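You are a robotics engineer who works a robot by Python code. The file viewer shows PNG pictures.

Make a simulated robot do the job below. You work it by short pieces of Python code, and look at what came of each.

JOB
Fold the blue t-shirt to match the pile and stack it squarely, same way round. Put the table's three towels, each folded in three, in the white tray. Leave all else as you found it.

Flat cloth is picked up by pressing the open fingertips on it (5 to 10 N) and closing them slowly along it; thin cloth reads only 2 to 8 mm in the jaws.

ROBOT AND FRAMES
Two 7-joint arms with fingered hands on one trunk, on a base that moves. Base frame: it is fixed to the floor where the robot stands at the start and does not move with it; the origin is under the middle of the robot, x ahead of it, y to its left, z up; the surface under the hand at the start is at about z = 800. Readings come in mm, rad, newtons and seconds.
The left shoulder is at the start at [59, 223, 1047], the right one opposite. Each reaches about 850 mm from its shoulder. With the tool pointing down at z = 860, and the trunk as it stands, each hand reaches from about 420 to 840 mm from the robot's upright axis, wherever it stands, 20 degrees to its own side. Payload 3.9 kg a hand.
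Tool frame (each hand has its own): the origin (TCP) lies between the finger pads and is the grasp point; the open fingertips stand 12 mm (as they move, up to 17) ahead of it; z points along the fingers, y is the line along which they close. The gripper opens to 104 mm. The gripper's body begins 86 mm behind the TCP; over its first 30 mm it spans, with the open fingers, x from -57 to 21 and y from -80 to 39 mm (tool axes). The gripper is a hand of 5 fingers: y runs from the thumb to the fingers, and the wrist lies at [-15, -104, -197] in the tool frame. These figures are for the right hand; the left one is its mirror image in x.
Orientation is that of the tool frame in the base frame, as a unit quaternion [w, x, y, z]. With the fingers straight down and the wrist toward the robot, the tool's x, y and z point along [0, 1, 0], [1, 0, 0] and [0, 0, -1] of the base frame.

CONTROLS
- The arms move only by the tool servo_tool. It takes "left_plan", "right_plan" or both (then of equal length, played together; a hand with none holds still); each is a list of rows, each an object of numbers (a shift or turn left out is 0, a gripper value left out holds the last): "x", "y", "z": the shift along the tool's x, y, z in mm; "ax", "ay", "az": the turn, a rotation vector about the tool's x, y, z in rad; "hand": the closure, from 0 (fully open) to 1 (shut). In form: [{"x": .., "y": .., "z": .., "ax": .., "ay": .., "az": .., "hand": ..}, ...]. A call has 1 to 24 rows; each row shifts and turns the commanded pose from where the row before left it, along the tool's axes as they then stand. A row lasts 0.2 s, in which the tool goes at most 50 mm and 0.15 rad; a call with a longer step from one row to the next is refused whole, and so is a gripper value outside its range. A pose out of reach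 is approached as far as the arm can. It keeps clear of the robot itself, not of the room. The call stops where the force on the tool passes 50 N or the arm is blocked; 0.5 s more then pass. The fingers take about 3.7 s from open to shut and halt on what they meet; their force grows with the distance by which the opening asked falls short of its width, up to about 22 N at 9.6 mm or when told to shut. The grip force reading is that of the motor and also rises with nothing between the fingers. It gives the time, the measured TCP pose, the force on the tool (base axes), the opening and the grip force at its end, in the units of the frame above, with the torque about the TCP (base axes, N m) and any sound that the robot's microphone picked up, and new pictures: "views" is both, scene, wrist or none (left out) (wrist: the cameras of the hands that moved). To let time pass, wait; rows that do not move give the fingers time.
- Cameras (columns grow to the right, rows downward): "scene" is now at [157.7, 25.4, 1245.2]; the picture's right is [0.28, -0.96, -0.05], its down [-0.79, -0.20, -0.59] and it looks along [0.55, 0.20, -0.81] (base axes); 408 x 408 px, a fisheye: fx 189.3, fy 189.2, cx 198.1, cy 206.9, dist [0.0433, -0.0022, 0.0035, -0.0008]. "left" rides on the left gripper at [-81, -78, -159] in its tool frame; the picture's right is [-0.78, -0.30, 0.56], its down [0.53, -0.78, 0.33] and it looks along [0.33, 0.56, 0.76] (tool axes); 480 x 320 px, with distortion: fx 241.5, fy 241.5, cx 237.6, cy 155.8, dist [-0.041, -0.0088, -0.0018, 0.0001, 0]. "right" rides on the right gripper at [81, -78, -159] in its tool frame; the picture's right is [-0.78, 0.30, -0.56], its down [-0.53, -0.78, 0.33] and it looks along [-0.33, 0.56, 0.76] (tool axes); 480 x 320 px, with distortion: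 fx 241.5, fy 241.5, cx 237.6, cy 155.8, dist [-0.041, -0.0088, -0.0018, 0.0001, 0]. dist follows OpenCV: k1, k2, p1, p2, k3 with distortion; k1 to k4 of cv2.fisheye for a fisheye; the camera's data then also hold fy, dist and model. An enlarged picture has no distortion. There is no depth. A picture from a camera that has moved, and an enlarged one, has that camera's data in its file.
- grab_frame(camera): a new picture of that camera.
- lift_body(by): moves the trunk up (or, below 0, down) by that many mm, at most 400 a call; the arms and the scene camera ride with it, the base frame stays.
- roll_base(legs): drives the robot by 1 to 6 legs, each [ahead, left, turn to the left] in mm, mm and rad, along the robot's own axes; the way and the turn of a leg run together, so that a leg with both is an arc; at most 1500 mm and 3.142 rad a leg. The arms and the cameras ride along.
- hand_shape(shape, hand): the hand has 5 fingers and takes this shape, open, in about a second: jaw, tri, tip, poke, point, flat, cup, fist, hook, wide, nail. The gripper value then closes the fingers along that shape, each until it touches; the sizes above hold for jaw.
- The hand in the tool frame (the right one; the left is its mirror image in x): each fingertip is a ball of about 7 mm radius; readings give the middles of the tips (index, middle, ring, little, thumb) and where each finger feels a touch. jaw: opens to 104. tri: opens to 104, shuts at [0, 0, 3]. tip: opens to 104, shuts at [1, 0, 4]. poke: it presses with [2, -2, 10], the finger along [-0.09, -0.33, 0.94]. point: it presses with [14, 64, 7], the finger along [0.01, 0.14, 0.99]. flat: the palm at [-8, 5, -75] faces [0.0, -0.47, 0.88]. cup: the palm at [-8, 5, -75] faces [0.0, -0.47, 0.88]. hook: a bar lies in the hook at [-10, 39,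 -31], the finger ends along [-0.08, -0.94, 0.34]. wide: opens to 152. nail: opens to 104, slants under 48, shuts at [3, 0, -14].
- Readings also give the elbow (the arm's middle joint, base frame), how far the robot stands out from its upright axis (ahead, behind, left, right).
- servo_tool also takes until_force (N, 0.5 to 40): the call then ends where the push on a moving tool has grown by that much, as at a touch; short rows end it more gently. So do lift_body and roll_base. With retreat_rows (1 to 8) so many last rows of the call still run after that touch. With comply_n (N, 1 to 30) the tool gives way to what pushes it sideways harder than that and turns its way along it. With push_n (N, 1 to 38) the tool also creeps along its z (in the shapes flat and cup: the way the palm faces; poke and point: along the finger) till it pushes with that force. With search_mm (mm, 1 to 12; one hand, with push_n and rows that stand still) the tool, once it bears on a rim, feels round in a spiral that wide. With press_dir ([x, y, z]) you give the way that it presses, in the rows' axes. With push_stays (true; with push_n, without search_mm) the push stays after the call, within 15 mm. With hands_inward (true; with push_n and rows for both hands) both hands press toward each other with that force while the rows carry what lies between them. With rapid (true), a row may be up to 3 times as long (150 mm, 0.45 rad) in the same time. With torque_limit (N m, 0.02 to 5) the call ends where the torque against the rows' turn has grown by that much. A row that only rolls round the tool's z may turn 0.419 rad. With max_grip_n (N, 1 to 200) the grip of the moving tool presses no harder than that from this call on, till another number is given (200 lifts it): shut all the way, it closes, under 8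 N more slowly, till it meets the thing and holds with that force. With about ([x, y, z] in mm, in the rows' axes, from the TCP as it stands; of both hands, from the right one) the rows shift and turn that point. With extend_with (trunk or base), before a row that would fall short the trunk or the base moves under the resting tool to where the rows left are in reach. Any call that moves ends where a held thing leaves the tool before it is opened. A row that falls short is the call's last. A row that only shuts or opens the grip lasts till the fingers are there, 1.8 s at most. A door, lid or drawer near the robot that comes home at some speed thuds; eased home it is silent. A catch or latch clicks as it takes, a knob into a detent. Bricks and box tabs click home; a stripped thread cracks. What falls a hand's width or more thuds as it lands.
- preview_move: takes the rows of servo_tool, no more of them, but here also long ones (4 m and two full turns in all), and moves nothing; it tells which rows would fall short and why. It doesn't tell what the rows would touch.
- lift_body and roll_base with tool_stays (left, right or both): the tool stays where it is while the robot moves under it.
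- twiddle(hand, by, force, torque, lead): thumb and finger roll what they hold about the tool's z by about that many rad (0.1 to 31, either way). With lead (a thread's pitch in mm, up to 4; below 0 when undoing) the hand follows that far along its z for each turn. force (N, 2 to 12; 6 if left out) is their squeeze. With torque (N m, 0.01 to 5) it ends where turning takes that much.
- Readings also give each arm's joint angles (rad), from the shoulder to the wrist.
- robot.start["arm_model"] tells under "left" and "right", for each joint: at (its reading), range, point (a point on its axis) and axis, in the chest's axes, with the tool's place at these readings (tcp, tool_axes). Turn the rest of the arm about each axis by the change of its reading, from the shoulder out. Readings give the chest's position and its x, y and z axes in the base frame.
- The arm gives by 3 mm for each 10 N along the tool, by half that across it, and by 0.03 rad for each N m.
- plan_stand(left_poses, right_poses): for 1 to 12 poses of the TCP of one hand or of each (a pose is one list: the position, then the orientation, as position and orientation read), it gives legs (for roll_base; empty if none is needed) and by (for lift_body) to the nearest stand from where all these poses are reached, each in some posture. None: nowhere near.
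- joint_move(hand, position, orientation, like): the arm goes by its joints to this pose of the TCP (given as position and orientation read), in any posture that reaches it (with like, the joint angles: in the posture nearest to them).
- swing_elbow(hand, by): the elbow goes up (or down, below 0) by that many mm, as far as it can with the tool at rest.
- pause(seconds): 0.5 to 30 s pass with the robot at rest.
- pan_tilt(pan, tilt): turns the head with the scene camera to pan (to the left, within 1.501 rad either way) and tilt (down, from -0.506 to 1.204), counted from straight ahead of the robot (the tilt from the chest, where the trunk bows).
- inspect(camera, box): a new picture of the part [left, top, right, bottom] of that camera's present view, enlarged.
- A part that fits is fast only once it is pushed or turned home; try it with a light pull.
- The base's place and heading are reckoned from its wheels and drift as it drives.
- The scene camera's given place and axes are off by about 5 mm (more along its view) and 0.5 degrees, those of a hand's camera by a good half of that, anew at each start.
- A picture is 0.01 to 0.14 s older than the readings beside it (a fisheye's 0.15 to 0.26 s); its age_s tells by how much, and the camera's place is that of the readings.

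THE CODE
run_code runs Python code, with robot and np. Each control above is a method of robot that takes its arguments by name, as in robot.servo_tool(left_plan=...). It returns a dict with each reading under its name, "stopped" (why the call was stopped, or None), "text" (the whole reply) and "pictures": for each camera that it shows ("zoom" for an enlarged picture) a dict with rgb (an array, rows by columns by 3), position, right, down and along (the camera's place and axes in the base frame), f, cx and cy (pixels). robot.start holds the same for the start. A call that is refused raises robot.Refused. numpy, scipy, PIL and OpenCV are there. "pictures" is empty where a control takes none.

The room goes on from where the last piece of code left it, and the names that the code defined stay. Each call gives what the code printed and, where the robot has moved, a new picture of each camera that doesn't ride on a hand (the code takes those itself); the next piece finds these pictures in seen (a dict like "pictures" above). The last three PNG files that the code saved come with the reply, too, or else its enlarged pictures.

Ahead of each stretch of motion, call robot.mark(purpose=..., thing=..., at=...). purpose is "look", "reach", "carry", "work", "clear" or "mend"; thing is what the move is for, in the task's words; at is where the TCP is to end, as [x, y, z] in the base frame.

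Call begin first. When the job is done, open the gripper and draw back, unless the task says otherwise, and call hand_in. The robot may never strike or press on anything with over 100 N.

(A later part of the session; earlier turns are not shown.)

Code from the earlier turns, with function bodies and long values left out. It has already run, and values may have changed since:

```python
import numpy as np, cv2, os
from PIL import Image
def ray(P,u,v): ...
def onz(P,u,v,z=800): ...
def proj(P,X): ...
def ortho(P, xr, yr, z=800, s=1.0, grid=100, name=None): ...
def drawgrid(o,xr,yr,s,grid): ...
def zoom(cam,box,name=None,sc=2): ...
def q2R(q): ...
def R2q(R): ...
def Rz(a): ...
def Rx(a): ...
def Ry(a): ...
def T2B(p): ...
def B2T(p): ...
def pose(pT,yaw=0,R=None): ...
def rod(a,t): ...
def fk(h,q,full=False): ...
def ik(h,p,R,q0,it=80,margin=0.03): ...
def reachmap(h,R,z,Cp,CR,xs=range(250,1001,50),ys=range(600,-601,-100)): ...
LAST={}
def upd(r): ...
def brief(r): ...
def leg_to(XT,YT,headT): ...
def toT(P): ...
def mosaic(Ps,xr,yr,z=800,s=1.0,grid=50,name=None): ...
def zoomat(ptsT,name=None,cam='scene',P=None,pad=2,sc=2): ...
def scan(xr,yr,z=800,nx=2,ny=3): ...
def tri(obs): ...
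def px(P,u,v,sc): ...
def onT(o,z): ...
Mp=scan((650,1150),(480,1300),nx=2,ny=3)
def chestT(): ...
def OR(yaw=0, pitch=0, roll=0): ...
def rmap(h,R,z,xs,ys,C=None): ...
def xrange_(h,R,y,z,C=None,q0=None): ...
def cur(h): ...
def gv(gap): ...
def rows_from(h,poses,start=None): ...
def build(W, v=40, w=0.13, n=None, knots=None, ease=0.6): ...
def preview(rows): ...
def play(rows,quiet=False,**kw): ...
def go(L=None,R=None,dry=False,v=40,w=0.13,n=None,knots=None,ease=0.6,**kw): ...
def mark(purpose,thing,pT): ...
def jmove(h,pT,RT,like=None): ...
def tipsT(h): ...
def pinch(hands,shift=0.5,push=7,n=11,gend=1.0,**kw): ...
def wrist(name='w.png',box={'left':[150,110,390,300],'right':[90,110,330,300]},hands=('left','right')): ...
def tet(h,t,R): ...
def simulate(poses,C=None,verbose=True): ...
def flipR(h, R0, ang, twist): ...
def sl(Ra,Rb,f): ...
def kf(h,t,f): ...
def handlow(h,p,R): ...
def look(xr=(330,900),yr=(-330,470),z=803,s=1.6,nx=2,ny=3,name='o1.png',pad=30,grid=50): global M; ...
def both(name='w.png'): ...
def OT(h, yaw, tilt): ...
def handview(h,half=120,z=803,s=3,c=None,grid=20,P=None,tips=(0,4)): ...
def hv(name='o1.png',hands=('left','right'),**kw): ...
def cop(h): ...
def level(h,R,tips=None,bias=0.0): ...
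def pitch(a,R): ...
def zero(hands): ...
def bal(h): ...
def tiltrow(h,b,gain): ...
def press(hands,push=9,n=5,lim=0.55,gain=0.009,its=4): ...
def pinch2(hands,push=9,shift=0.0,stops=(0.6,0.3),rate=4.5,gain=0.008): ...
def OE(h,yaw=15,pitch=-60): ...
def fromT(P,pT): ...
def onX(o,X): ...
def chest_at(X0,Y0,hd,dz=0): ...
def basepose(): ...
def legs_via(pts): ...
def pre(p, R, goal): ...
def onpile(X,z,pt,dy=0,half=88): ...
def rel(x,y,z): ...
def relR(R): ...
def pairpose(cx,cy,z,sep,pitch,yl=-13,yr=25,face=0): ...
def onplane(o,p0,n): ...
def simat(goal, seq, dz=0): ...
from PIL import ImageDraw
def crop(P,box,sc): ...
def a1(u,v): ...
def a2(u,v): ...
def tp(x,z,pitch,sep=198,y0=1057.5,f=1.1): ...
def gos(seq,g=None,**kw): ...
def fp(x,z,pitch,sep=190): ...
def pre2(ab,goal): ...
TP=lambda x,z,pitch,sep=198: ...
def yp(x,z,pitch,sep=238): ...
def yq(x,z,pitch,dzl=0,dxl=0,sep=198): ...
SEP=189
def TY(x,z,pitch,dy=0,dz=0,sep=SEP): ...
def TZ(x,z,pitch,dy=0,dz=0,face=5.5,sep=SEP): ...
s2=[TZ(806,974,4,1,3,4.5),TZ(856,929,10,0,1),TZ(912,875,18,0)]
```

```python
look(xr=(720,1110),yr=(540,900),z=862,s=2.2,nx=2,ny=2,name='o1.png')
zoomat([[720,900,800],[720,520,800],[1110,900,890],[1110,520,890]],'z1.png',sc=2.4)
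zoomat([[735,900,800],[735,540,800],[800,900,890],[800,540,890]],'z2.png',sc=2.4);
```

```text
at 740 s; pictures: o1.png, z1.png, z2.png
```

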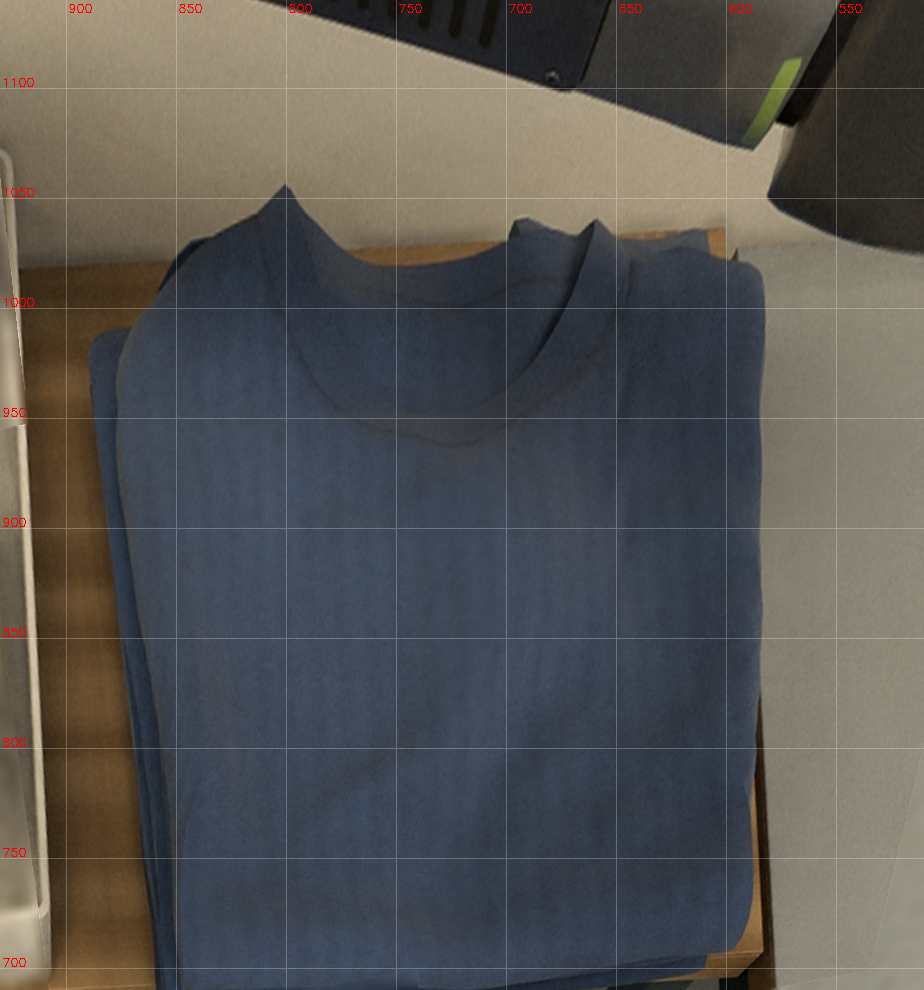

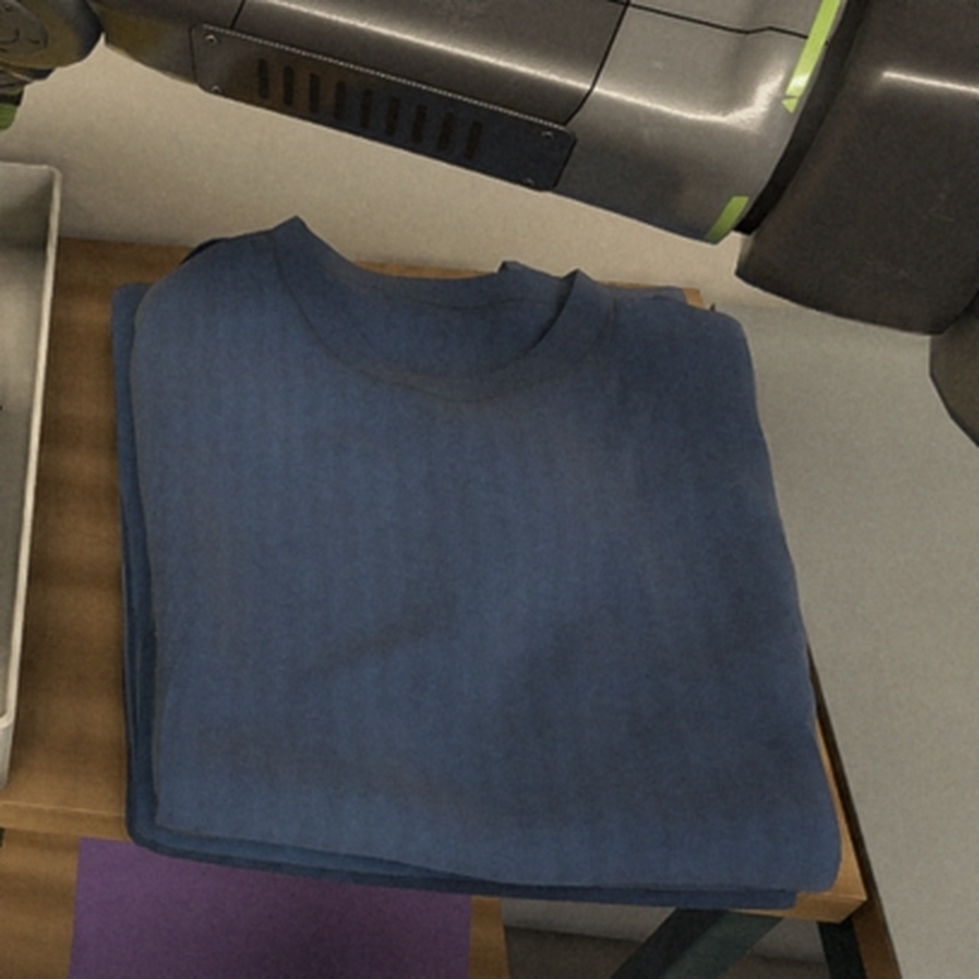

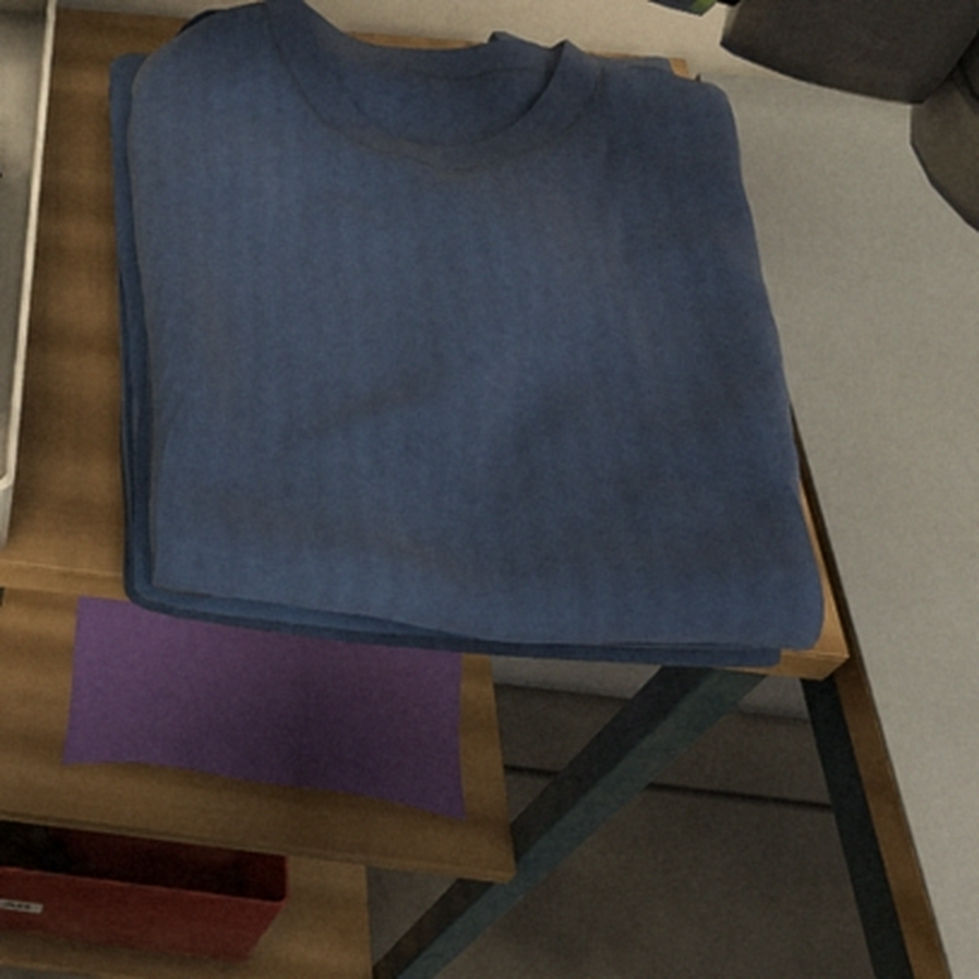

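```python
names=['Zp2','Zp3','Zp4','Z','Z2','Zc']
W=Image.new('RGB',(1950,1300))
for i,n in enumerate(names):
    im=Image.fromarray(globals()[n]['rgb']);s_=650/max(im.size);im=im.resize((int(im.width*s_),int(im.height*s_)),Image.LANCZOS);ImageDraw.Draw(im).text((5,5),n,fill=(255,0,0));W.paste(im,((i%3)*650,(i//3)*650))
W.save('rev.png')
o=mosaic(Mp,(700,1130),(500,900),835,2.2,grid=50)
Image.fromarray(np.clip(o.astype(float)*1.6,0,255).astype(np.uint8)).save('z1.png')
```

```text
at 740 s; pictures: rev.png, z1.png
```

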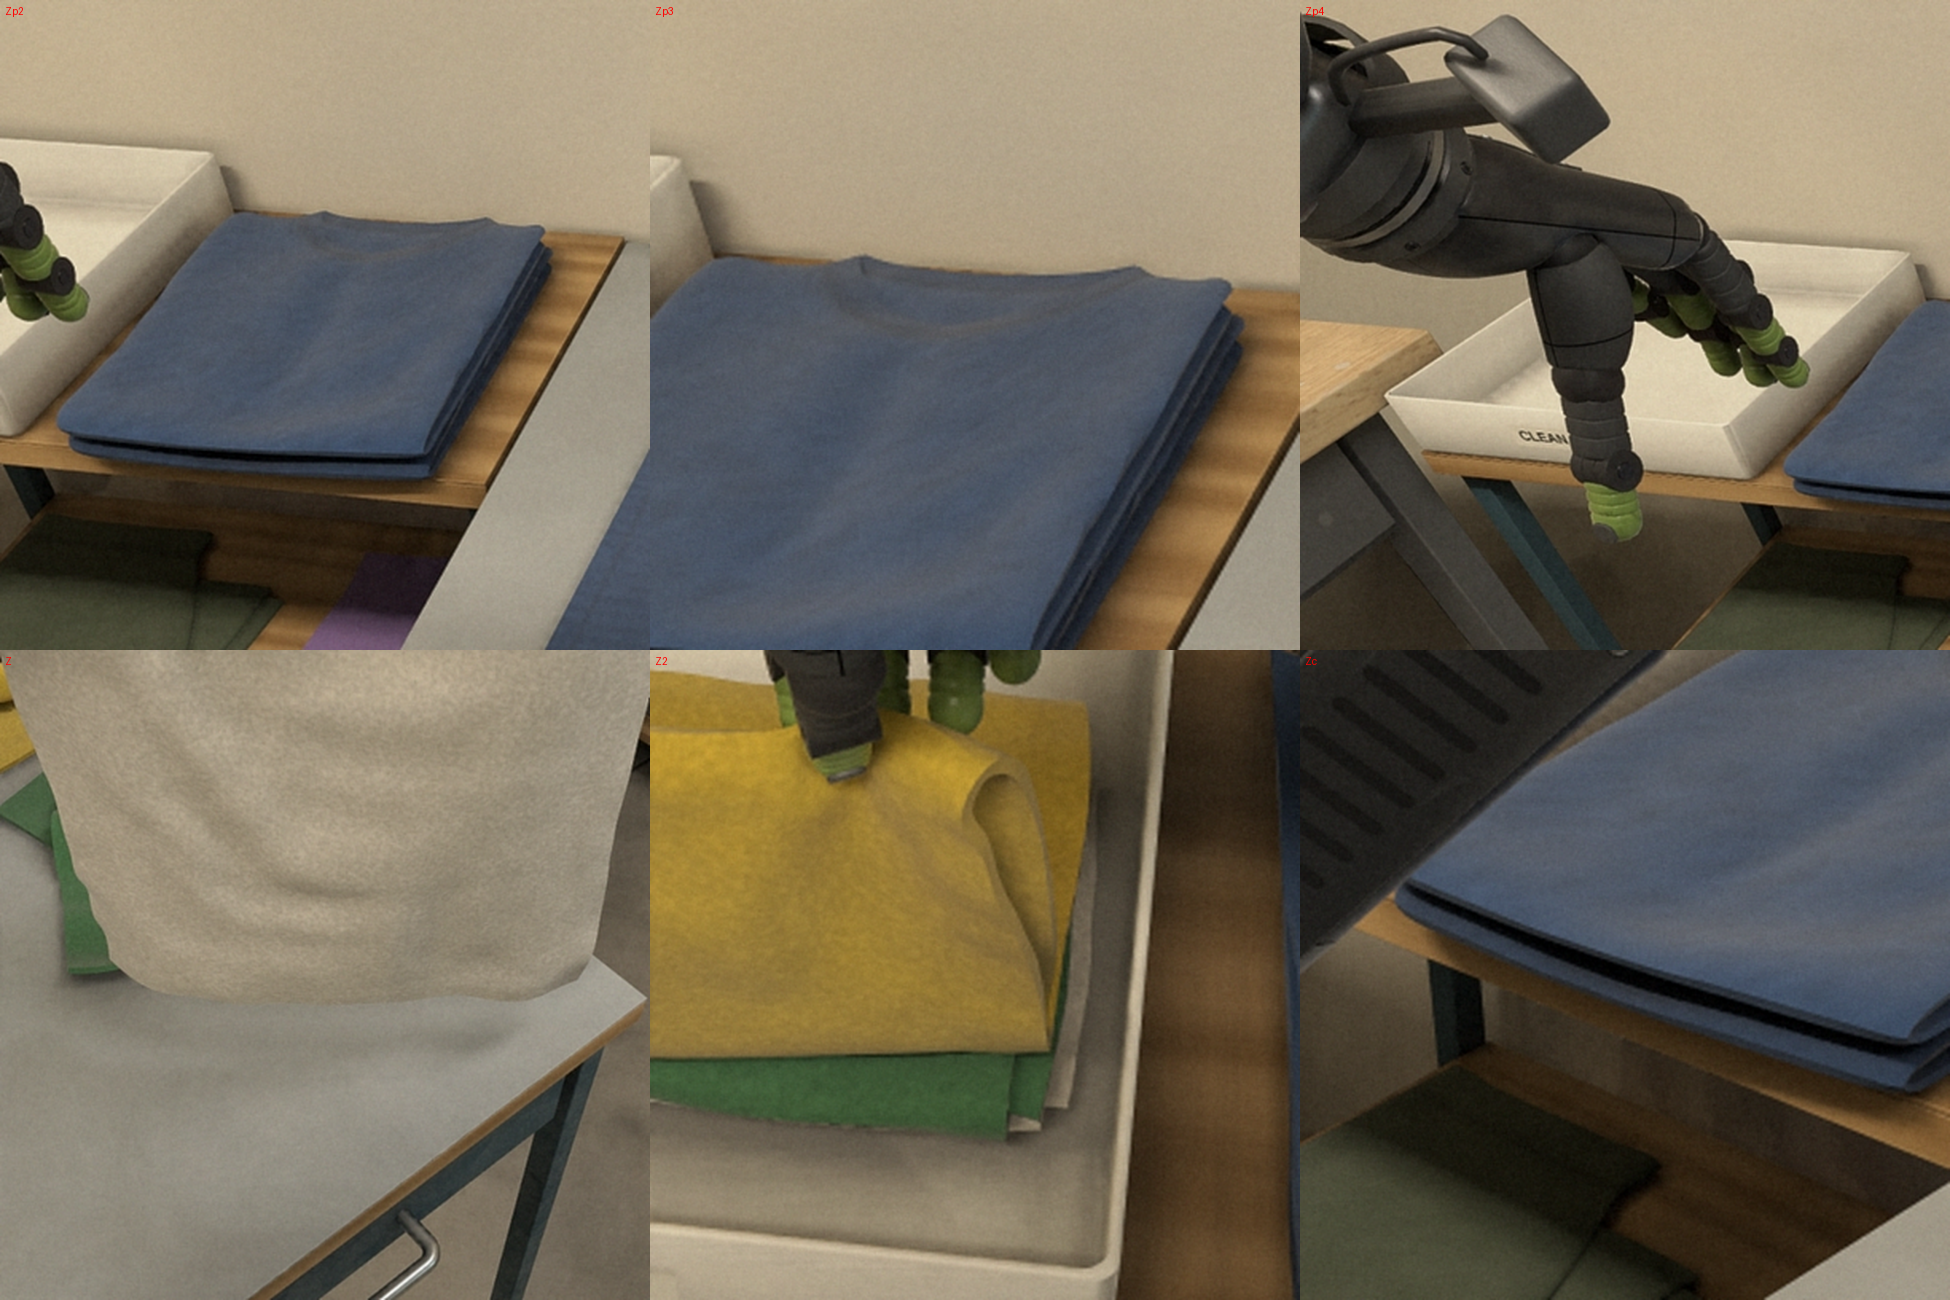

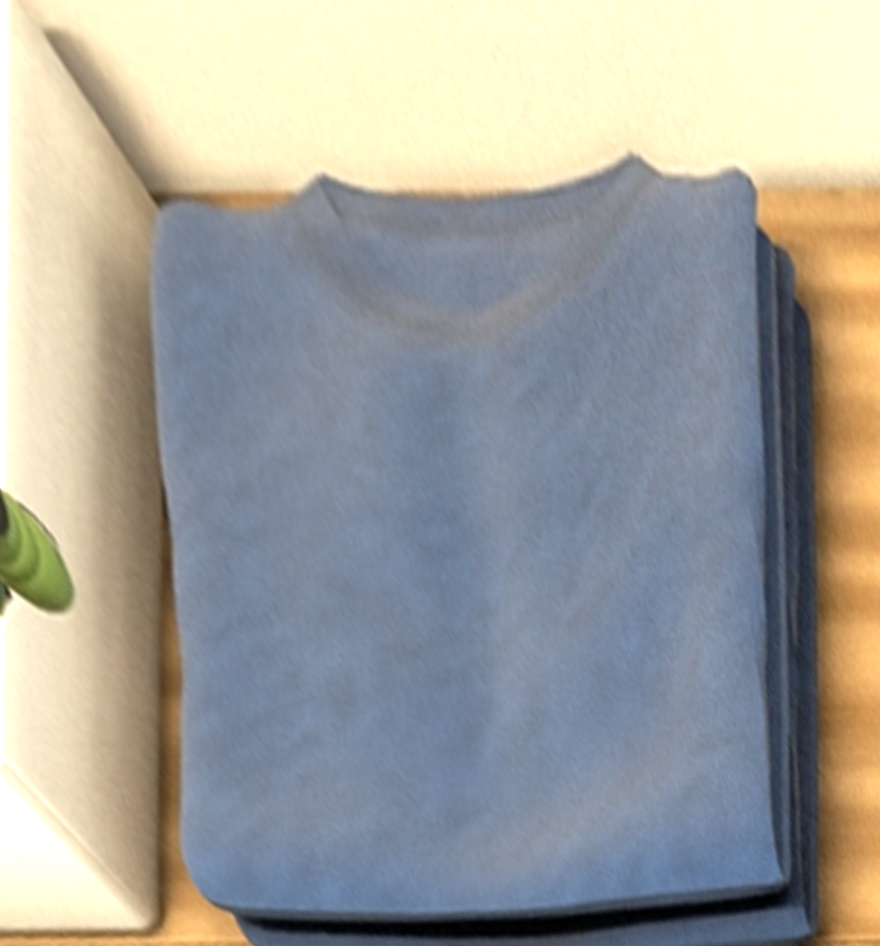

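```python
mark('clear','tray with the towels',(470,960,1090))
go(L=[(rel(500,190,1090),relR(OR(-25,-10)),0.0)],R=[(rel(500,-110,1090),relR(OR(15,-10)),0.0)],v=30,quiet=True)
print('elbow L',B2T(LAST['left_elbow']),'R',B2T(LAST['right_elbow']))
r=brief(robot.roll_base(legs=legs_via([(20,872,4)])))
Image.fromarray(robot.grab_frame(camera='scene')['pictures']['scene']['rgb']).resize((1020,1020),Image.LANCZOS).save('s.png')
zoomat([[720,1280,800],[720,540,800],[1100,1280,890],[1100,540,890]],'z1.png',sc=2.6);
```

```text
elbow L [ 444.27698953 1404.57394486 1185.        ] R [ 663.86715818  512.11365564 1219.        ]
t=745.5 stopped=None
 left T[ 504.1 1100.8 1090.3] F[-0.4, -0.1, -0.5] gap 103.7 grip 0.1
 right T[ 526.9  801.5 1090.1] F[-0.3, 0.1, 0.3] gap 102.6 grip 0.0
at 745 s; pictures: scene, s.png, z1.png
```

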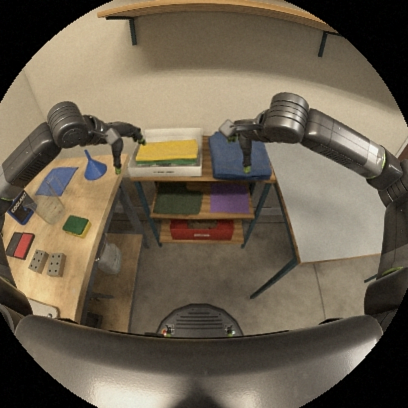

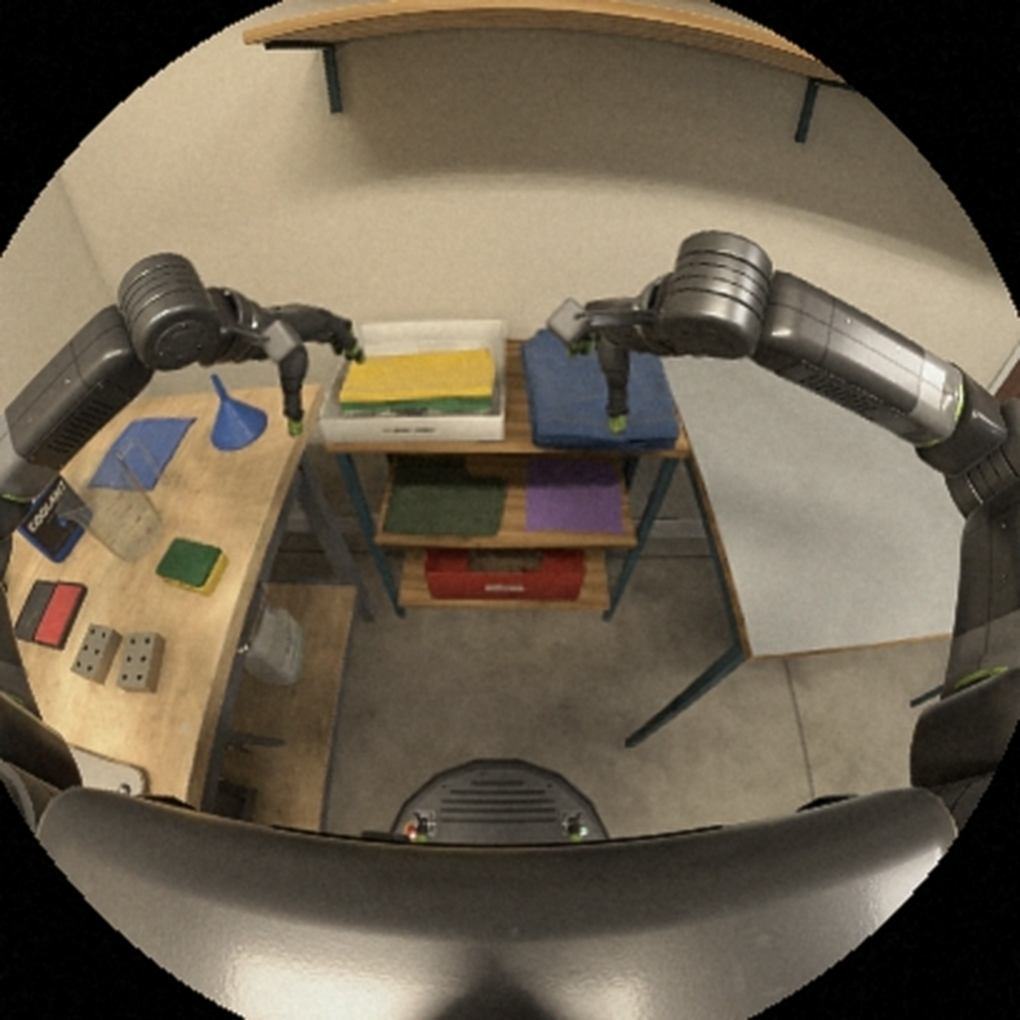

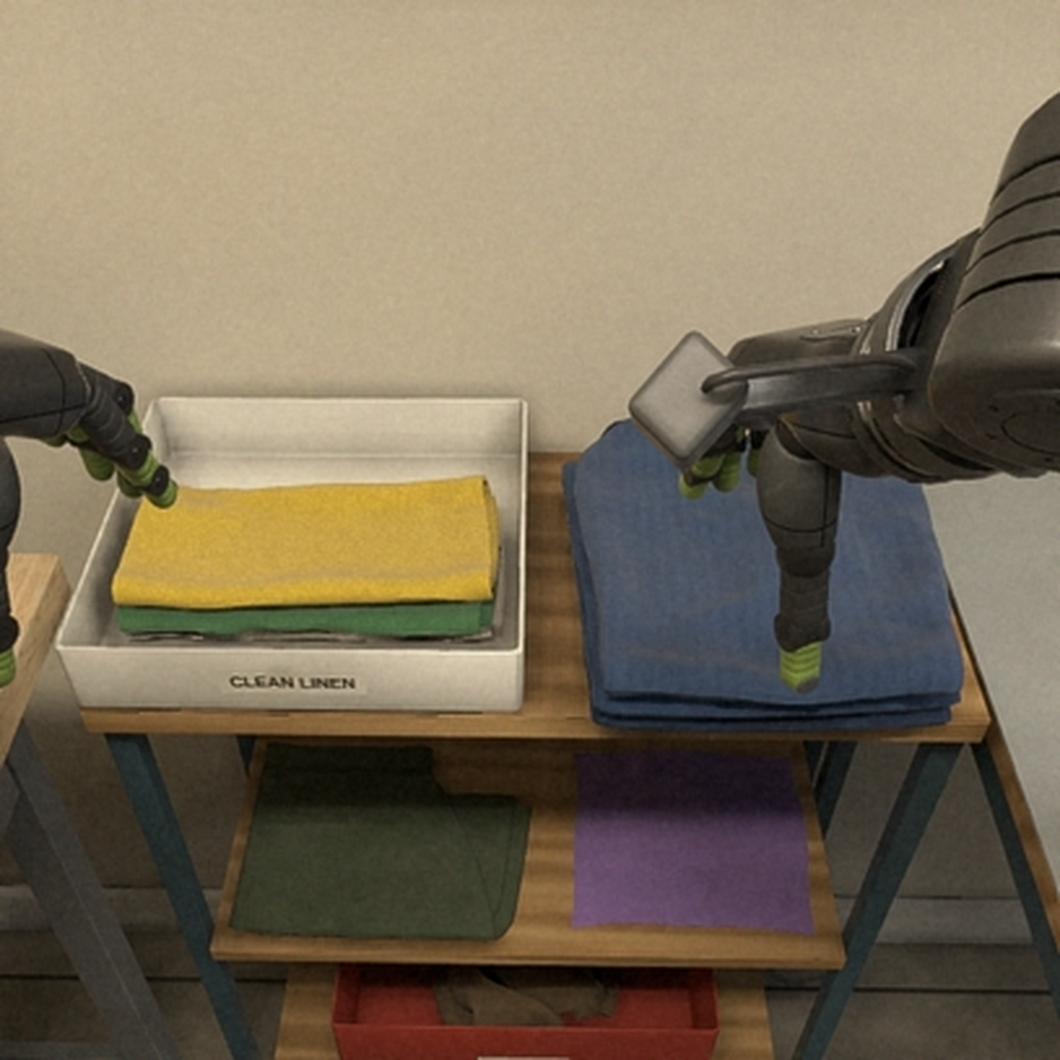

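Request:
hand_in()

```text
Handed in.
```

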